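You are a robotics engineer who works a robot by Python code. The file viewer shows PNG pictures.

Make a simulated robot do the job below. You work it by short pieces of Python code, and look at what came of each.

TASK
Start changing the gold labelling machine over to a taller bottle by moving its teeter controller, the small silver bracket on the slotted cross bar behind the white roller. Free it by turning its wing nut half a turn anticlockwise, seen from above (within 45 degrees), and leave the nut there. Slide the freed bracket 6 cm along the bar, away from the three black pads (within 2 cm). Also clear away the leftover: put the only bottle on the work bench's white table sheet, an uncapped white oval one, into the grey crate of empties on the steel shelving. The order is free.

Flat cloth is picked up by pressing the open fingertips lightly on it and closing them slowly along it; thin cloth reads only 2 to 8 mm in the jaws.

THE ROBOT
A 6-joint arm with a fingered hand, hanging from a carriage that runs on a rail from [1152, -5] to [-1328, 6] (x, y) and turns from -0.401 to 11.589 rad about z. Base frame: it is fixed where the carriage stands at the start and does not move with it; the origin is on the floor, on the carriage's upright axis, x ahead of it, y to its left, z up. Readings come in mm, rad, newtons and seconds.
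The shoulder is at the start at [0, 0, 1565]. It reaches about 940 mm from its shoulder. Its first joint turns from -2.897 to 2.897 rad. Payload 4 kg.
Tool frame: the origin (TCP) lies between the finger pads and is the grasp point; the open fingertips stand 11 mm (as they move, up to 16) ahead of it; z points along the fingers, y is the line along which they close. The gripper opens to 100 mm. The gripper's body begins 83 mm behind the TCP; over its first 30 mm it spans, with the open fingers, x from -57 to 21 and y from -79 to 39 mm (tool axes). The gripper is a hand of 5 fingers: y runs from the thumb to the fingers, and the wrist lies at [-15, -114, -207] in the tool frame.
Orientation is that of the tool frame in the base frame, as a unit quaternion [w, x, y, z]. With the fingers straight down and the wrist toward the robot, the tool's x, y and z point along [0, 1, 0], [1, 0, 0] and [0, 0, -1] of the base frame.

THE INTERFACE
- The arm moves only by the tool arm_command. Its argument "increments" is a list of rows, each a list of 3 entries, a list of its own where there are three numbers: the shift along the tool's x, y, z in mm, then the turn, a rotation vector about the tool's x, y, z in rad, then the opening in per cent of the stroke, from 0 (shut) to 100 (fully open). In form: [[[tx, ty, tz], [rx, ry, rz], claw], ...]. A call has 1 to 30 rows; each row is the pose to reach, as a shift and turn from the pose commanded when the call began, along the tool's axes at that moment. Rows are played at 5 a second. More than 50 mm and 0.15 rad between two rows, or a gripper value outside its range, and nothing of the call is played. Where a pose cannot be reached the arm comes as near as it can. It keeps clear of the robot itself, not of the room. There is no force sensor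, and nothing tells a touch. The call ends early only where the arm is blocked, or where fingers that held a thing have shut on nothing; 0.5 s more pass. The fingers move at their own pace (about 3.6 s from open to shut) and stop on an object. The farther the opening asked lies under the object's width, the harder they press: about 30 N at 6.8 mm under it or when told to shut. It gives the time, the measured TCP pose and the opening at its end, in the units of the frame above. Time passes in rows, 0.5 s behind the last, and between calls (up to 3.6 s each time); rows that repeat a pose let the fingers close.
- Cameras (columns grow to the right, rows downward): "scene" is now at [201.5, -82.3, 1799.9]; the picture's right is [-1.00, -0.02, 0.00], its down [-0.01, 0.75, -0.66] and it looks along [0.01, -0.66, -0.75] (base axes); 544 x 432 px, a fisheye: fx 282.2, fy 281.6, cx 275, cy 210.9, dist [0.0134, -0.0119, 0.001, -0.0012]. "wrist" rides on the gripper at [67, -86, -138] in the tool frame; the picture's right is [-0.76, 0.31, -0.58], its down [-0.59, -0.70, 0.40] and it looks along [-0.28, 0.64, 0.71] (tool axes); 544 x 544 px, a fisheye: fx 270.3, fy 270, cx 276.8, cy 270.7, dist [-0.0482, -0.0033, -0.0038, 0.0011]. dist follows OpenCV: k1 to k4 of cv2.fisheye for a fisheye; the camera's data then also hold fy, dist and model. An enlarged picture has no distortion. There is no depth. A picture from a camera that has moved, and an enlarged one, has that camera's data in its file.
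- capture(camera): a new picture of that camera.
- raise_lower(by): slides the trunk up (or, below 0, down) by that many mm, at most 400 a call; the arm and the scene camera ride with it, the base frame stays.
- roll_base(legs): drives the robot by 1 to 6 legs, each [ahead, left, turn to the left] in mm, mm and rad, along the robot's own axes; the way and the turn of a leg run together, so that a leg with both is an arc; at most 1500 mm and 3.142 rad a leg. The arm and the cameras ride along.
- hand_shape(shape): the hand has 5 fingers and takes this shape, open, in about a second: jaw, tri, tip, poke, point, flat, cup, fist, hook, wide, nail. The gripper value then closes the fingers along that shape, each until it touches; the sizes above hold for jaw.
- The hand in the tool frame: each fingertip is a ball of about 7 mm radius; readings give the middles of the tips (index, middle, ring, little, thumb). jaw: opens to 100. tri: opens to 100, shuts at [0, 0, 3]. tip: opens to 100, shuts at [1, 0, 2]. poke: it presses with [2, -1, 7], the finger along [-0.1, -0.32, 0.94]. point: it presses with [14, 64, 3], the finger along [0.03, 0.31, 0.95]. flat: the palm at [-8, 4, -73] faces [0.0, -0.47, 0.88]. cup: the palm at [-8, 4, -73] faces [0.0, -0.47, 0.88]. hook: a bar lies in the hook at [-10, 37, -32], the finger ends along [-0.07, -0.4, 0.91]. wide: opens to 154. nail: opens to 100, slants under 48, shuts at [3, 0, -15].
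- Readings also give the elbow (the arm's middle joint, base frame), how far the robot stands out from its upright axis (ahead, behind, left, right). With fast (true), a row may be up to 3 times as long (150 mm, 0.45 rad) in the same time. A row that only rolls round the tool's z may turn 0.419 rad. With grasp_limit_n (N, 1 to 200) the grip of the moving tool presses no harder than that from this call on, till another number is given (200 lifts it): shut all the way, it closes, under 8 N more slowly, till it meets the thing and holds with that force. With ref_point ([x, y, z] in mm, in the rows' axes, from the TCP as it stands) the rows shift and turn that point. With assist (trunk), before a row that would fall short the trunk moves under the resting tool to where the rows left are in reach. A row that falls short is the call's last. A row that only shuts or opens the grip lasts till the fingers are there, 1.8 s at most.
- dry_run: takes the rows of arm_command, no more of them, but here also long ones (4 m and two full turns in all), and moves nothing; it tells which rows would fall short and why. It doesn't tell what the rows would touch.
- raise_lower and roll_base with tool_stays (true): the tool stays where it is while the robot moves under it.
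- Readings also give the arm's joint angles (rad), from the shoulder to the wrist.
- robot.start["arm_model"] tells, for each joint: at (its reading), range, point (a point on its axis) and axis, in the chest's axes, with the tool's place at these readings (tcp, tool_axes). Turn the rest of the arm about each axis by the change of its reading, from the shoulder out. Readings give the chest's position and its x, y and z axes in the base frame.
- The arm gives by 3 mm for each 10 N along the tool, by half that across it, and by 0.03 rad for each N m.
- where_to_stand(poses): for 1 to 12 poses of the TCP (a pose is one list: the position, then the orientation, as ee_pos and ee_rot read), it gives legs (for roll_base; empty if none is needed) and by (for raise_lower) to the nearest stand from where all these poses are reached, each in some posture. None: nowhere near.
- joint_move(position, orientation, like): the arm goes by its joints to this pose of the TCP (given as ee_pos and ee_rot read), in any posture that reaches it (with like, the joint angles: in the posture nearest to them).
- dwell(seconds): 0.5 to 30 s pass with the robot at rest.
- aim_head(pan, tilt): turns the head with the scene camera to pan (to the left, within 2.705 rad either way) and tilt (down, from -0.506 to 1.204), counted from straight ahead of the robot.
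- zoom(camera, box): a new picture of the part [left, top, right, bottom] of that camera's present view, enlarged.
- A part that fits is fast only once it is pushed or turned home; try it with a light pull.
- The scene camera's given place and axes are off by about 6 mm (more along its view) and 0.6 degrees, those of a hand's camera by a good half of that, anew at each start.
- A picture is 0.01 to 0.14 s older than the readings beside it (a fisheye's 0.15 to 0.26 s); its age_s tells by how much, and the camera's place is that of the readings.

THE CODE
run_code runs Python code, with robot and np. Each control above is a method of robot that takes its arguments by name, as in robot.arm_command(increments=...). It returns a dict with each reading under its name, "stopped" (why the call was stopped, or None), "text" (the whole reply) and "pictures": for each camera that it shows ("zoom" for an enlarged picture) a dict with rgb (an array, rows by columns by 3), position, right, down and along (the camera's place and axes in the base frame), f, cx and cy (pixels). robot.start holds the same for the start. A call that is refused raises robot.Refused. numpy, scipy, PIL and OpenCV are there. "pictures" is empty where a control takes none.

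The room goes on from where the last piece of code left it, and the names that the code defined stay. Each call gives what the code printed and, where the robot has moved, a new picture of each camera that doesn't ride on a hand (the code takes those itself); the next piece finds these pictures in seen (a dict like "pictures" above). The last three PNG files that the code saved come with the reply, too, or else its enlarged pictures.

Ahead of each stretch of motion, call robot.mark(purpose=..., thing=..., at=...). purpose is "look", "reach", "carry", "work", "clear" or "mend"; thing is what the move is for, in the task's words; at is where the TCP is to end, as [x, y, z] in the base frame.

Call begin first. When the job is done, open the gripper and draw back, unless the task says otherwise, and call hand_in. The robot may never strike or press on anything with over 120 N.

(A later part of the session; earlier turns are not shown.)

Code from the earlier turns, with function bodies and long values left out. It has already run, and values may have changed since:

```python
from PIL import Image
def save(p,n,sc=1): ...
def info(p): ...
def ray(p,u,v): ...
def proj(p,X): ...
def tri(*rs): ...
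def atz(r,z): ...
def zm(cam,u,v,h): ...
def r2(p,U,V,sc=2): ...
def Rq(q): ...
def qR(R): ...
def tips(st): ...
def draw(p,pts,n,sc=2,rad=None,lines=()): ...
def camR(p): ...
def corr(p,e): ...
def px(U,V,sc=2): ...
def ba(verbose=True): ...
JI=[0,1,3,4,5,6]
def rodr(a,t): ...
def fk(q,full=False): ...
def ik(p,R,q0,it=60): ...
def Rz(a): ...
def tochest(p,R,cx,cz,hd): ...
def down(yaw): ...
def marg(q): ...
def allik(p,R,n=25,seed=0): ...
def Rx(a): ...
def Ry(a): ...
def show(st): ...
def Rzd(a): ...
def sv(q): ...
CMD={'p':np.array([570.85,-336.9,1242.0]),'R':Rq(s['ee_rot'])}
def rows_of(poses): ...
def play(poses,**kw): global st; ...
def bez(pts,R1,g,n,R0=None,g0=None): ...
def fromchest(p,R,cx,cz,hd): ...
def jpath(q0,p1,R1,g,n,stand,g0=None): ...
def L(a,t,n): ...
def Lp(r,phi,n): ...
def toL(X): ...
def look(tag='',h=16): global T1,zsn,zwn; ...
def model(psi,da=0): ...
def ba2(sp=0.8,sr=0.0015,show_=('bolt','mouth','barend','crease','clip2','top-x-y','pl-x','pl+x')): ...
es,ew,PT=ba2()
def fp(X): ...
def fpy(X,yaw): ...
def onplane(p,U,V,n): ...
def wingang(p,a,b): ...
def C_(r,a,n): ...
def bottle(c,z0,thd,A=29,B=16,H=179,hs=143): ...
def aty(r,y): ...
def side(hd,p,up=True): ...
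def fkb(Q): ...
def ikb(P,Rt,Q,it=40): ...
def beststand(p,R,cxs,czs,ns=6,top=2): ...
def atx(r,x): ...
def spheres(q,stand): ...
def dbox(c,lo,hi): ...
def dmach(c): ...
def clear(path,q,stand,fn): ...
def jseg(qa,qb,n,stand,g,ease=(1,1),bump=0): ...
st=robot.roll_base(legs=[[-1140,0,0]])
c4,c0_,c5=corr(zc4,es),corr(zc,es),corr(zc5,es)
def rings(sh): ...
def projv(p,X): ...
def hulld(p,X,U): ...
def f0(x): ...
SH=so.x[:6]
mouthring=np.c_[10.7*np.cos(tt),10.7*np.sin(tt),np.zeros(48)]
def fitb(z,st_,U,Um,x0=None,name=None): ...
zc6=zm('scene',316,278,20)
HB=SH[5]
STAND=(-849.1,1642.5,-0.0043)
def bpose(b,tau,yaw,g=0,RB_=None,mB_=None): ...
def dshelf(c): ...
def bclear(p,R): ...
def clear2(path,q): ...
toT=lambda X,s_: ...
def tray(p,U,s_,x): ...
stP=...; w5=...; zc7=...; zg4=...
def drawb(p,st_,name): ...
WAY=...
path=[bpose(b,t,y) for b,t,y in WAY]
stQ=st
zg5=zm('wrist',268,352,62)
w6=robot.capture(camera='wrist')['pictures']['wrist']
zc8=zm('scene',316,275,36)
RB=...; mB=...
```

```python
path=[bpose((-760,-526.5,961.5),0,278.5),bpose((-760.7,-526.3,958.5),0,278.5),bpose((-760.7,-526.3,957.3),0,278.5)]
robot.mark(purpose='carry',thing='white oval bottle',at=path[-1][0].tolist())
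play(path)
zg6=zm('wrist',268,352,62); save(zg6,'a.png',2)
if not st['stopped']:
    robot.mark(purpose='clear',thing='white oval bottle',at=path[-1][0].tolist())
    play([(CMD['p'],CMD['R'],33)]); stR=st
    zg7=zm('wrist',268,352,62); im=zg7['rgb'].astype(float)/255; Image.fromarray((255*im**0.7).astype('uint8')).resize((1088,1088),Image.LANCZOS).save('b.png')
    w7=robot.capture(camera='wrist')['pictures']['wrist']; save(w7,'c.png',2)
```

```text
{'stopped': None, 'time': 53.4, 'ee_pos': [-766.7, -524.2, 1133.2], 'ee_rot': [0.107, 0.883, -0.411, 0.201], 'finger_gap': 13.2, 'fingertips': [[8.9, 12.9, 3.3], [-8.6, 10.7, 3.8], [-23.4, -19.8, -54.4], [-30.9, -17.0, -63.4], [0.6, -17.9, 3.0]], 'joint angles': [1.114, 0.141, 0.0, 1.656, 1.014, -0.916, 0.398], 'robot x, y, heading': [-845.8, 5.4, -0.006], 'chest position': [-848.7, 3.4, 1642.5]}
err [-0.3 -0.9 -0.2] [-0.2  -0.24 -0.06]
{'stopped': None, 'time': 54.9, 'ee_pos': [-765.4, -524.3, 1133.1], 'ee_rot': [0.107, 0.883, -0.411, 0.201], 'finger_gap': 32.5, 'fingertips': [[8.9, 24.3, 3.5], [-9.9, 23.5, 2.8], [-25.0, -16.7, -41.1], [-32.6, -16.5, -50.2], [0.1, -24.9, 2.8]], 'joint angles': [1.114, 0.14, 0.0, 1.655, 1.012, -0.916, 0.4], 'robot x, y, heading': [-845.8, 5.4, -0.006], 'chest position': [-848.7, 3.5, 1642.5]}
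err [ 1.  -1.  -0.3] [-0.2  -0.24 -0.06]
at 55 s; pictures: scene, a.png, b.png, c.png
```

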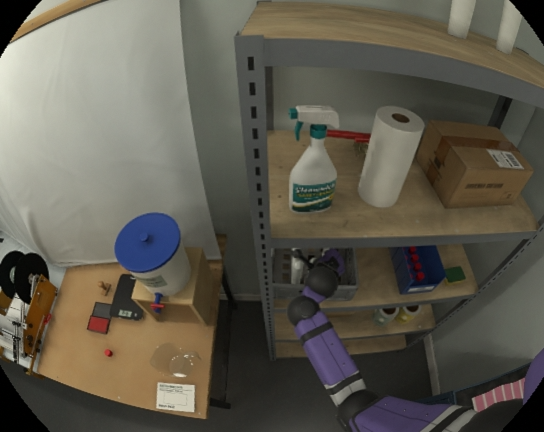

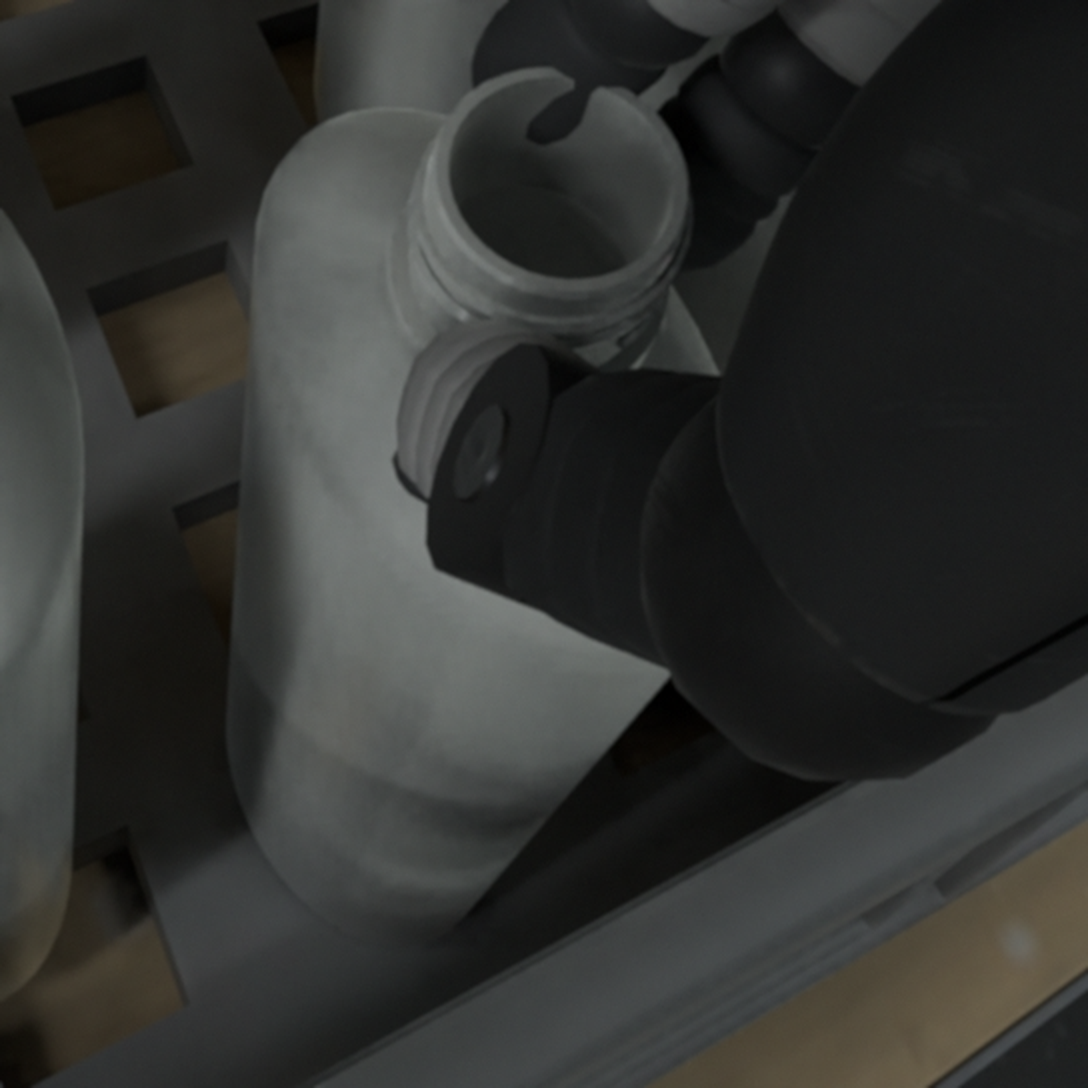

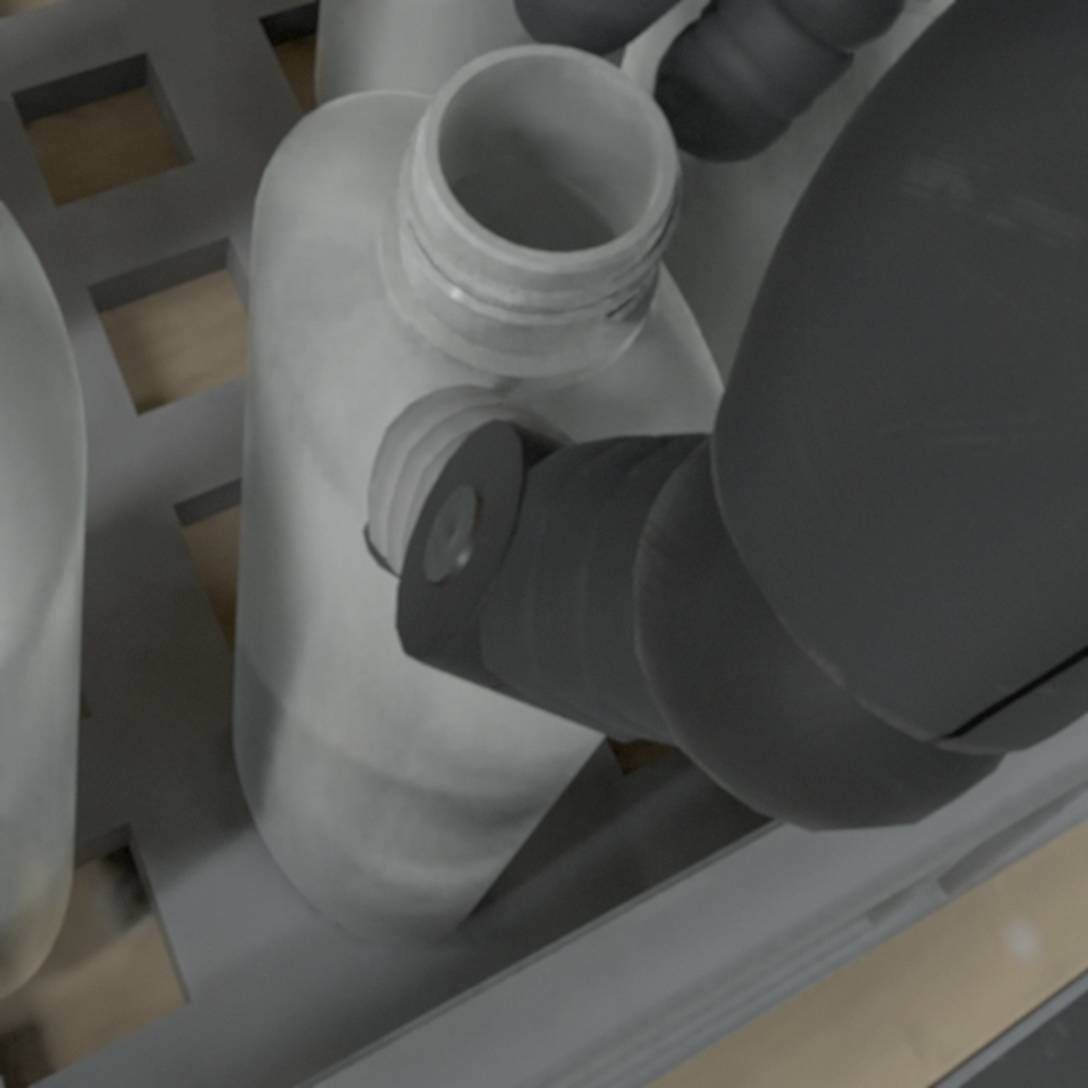

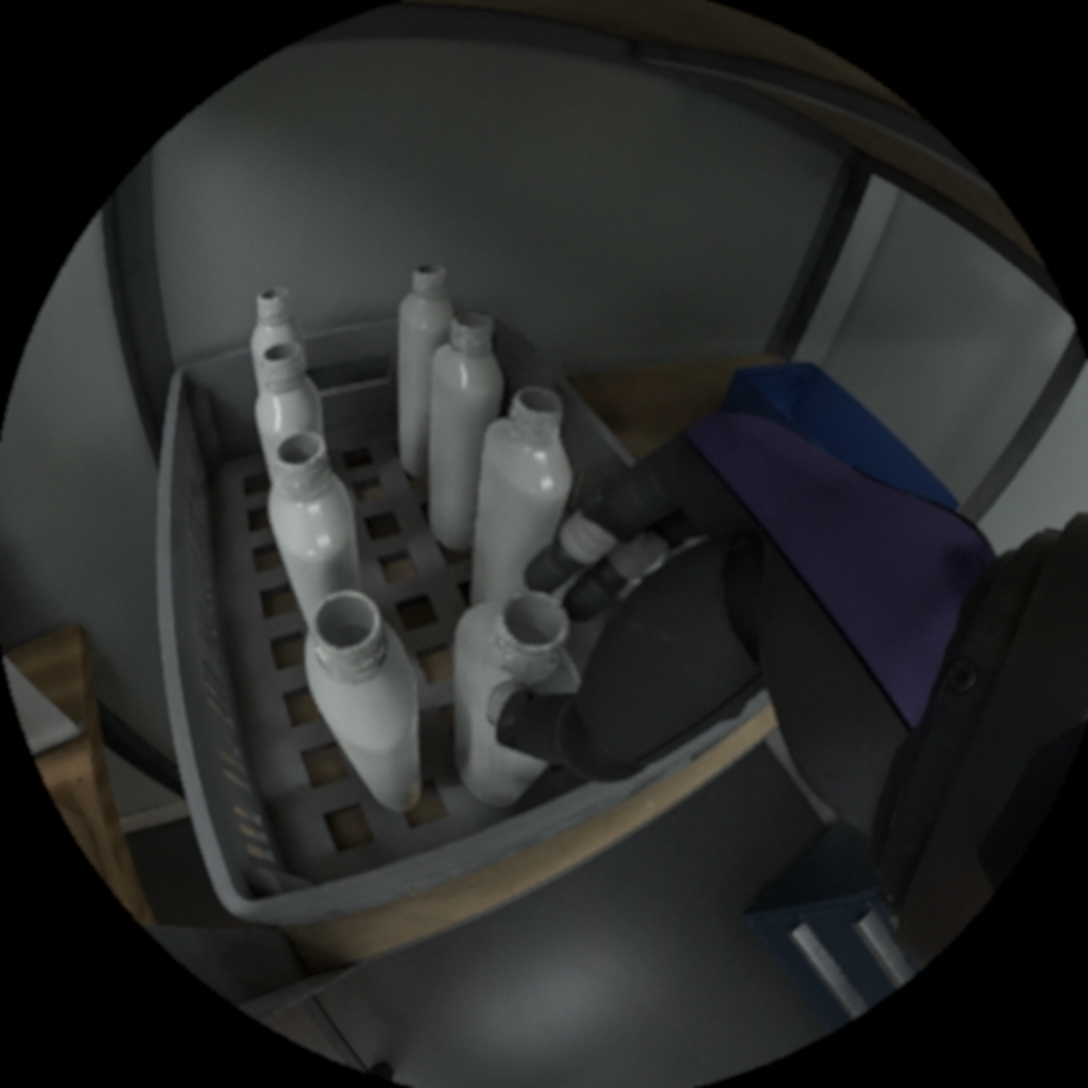

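```python
P0,R0=CMD['p'].copy(),CMD['R'].copy(); yt=R0[:,1]; hb=np.cross(yt,[0,0,1.]); hb/=np.linalg.norm(hb); print(hb)
def rp(dp,dy): return Rzd(dy)@rodr(yt,np.radians(dp))@R0
up=np.array([0,0,1.])
path=[(P0+hb*5+up*5,rp(1,0),33),(P0+hb*15+up*10,rp(4,0),33),(P0+hb*29+up*15,rp(9,0),33),(P0+hb*46+up*22,rp(15,0),38),
(np.array([-802,-466,1166.]),rp(20,3),50),(np.array([-802,-441,1175.]),rp(23,6),62),(np.array([-796,-416,1180.]),rp(25,9),75),(np.array([-787,-394,1182.]),rp(26,11),88),(np.array([-779,-380,1182.]),rp(26,12),100)]
q=np.array(st['joint angles']); mins=[]
for p,R,g in path:
    q,e=ik(*tochest(p,R,*STAND),q); m=sorted((round(float(d-r)),n,k) for c,r,n in spheres(q,STAND) for k,d in dshelf(c).items()); mb=[x for x in m if x[2]=='beam'][0]
    print(p.round(),np.degrees(np.arcsin(-R[2,2])).round(),q[JI].round(2),round(e,4),m[0],mb); mins.append((m[0][0],mb[0]))
d=robot.dry_run(increments=rows_of(path)); print(d['text'])
if 'every row is in reach' in d['text'] and min(m[0] for m in mins)>=5 and min(m[1] for m in mins)>=10:
    robot.mark(purpose='clear',thing='white oval bottle',at=path[-1][0].tolist())
    play(path)
    w8=robot.capture(camera='wrist')['pictures']['wrist']; save(w8,'a.png',2)
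    zc9=zm('scene',316,278,45); save(zc9,'b.png',2)
```

```text
[-0.64050892  0.76795073  0.        ]
[-770. -520. 1138.] 63.0 [ 1.12  0.12  1.7   1.02 -0.92  0.39] 0.0 (6, 'h4', 'B') (22, 'h17', 'beam')
[-776. -512. 1143.] 60.0 [ 1.14  0.06  1.76  0.93 -0.92  0.47] 0.0 (8, 'h1', 'B') (18, 'h17', 'beam')
[-785. -501. 1148.] 55.0 [ 1.19 -0.03  1.84  0.77 -0.88  0.63] 0.0001 (11, 'h0', 'B') (22, 'h17', 'beam')
[-796. -488. 1155.] 49.0 [ 1.27 -0.13  1.91  0.56 -0.81  0.81] 0.0 (23, 'h0', 'B') (38, 'h17', 'beam')
[-802. -466. 1166.] 44.0 [ 1.4  -0.24  2.    0.28 -0.75  0.96] 0.0 (47, 'h0', 'B') (66, 'h17', 'beam')
[-802. -441. 1175.] 41.0 [ 1.51 -0.33  2.07  0.06 -0.7   1.06] 0.0 (72, 'h1', 'Bs') (92, 'h10', 'beam')
[-796. -416. 1180.] 39.0 [ 1.6  -0.4   2.11 -0.11 -0.65  1.12] 0.0001 (94, 'h1', 'Bs') (98, 'h10', 'beam')
[-787. -394. 1182.] 38.0 [ 1.63 -0.46  2.15 -0.19 -0.61  1.14] 0.0 (107, 'h10', 'beam') (107, 'h10', 'beam')
[-779. -380. 1182.] 38.0 [ 1.6  -0.5   2.17 -0.18 -0.6   1.13] 0.0 (115, 'h10', 'beam') (115, 'h10', 'beam')
every row is in reach
fingertips at the last pose, as now bent (base frame): [[-787.0, -405.0, 1185.0], [-796.0, -398.0, 1171.0], [-805.0, -338.0, 1186.0], [-816.0, -331.0, 1185.0], [-761.0, -363.0, 1178.0]]
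{'stopped': None, 'time': 57.2, 'ee_pos': [-777.0, -379.9, 1181.6], 'ee_rot': [0.152, 0.851, -0.291, 0.41], 'finger_gap': 97.6, 'fingertips': [[9.2, 54.9, 0.5], [-9.1, 56.5, 4.0], [-25.0, -16.7, -41.1], [-32.3, -15.5, -49.6], [0.2, -56.7, 2.1]], 'joint angles': [1.593, -0.494, 0.0, 2.166, -0.168, -0.6, 1.131], 'robot x, y, heading': [-845.8, 5.4, -0.006], 'chest position': [-848.7, 3.5, 1642.5]}
err [ 2.   0.1 -0.4] [ 0.29 -0.06 -0.15]
at 57 s; pictures: scene, a.png, b.png
```

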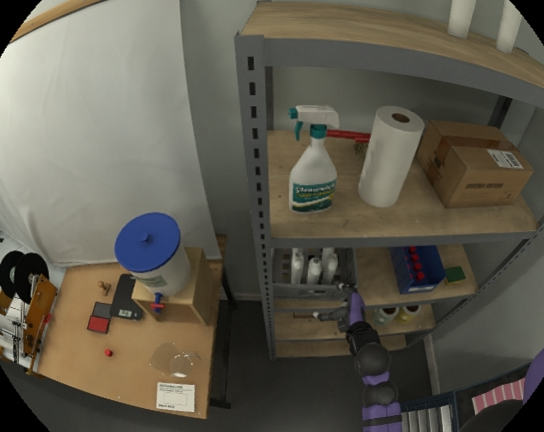

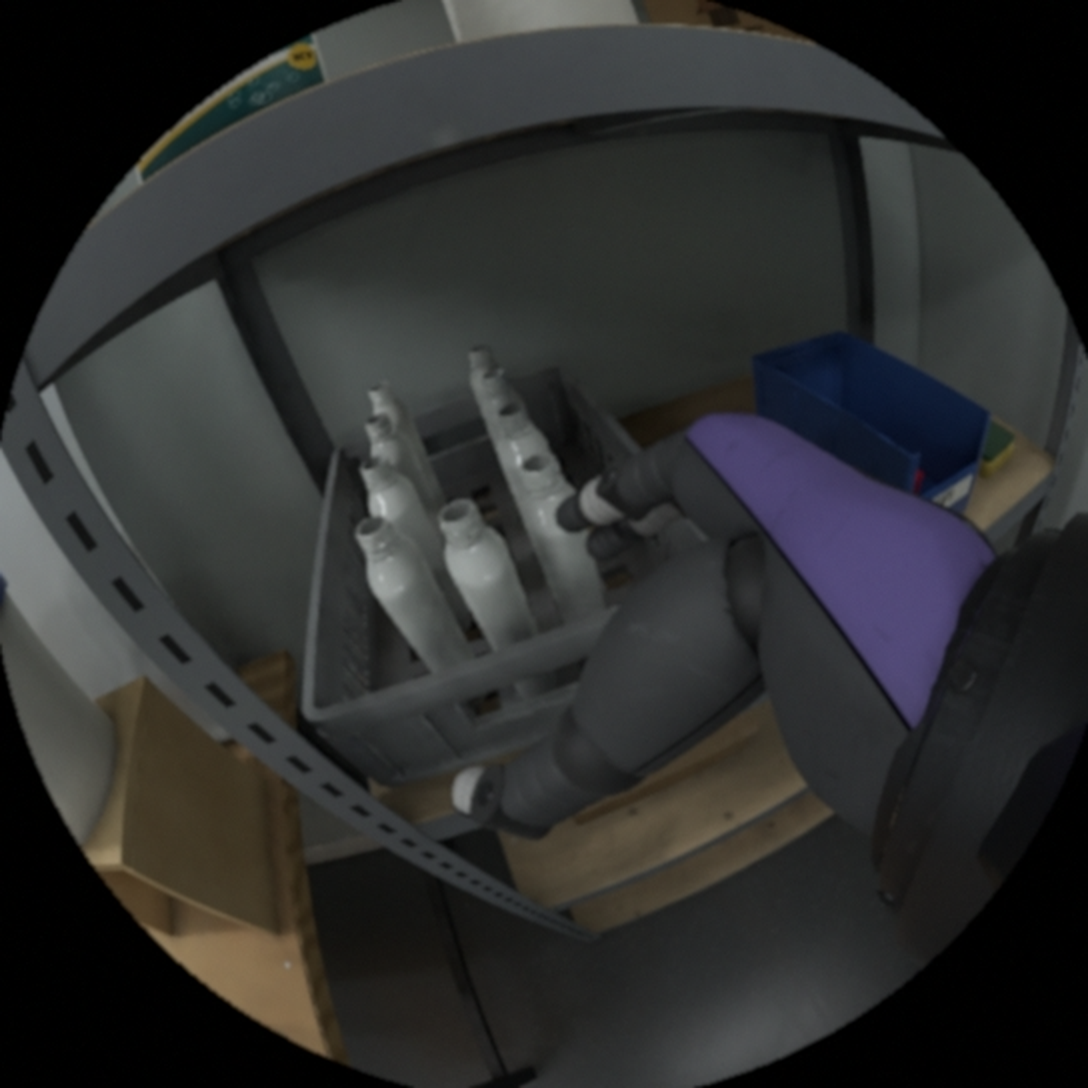

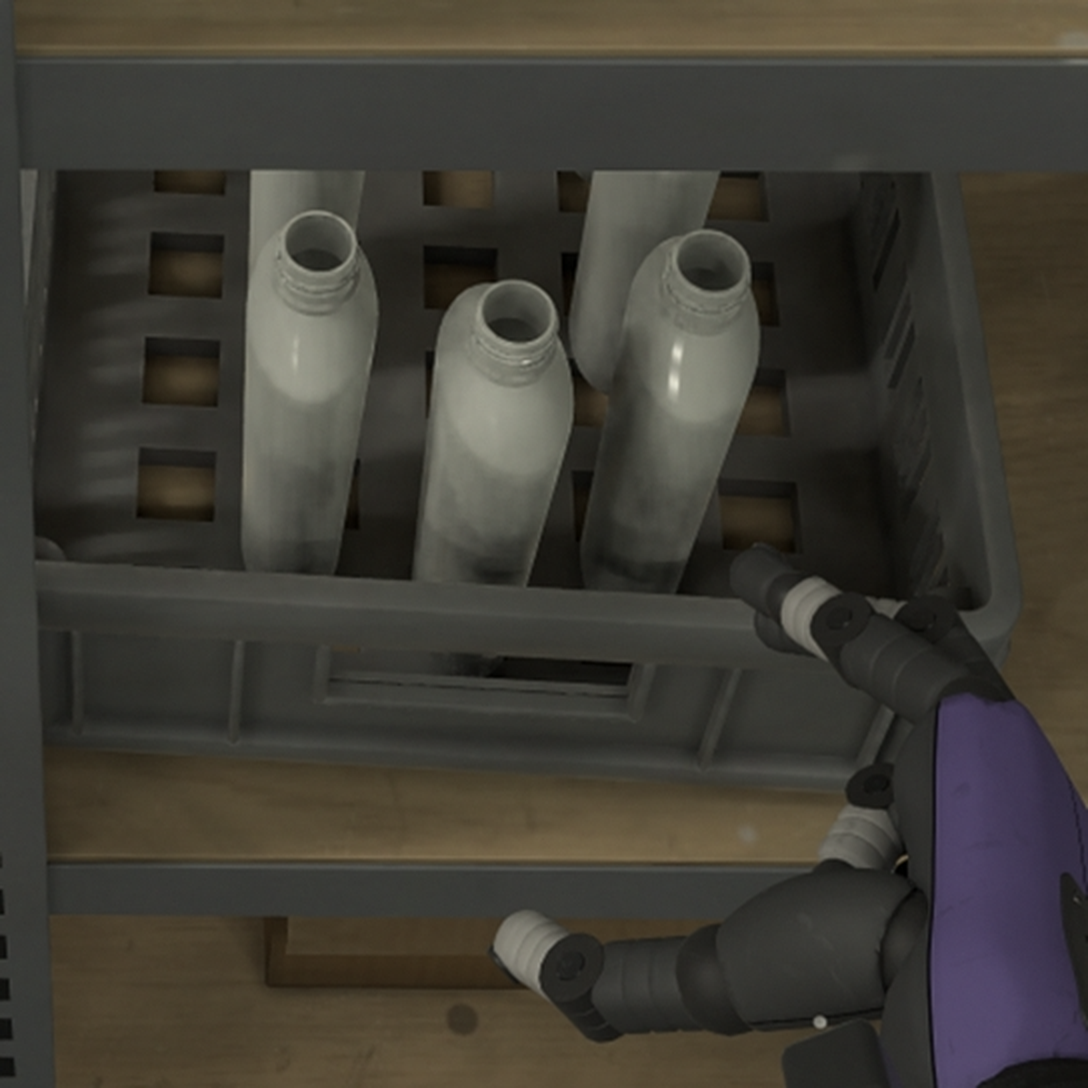

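```python
p4=robot.capture(camera='scene')['pictures']['scene']; u=proj(corr(p4,es),L(61.5,5,15)); print(u)
try:
    zf=robot.zoom(camera='scene',box=[max(0,int(u[0]-12)),int(u[1]-12),max(24,int(u[0]+12)),int(u[1]+12)])['pictures']['zoom']; draw(corr(zf,es),[],'a.png',lines=model(252,61.5)[:8])
except robot.Refused as e: print(e)
```

```text
[ -2.61671624 329.32127177]
at 57 s; pictures: a.png
```

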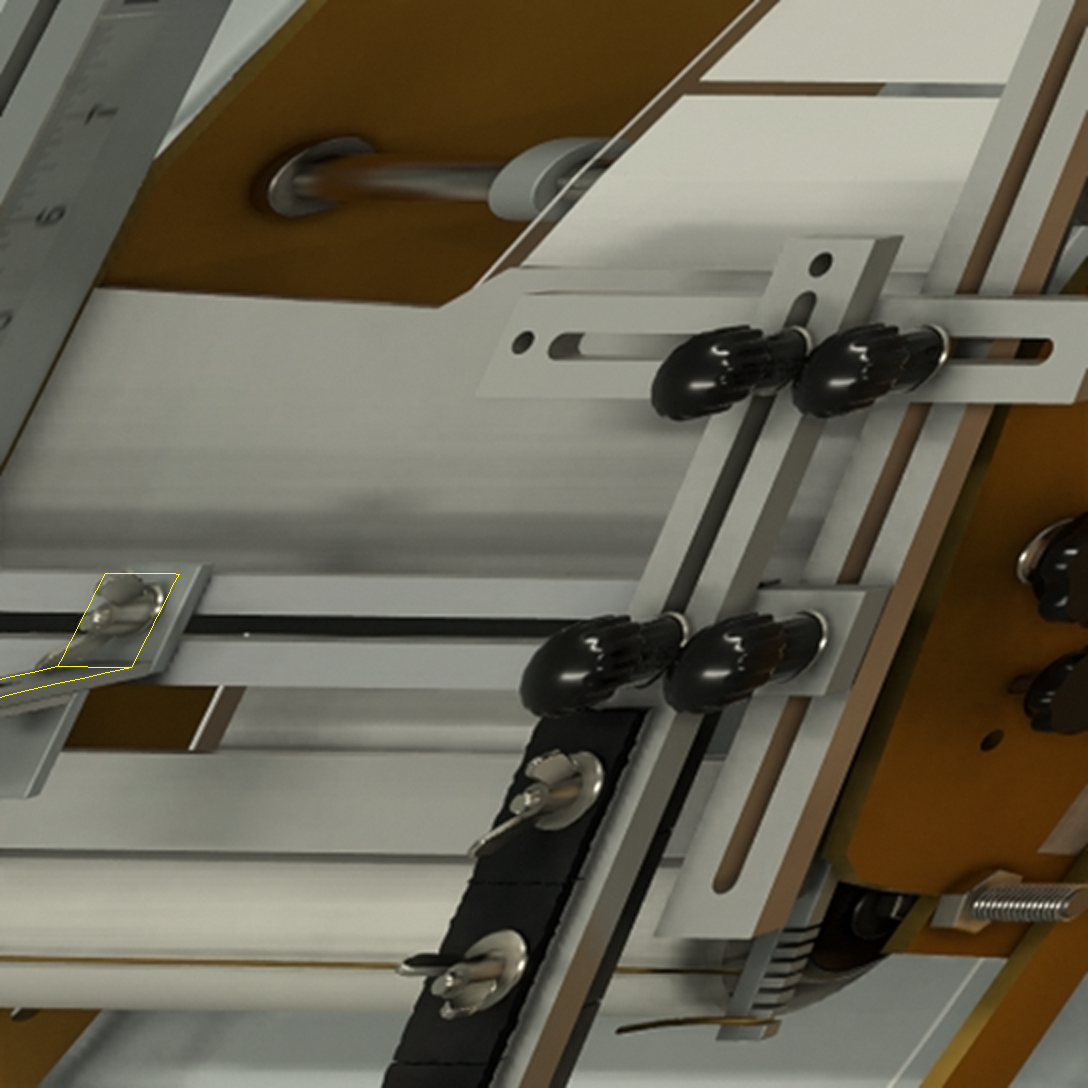

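Request:
hand_in()

```text
Handed in.
```

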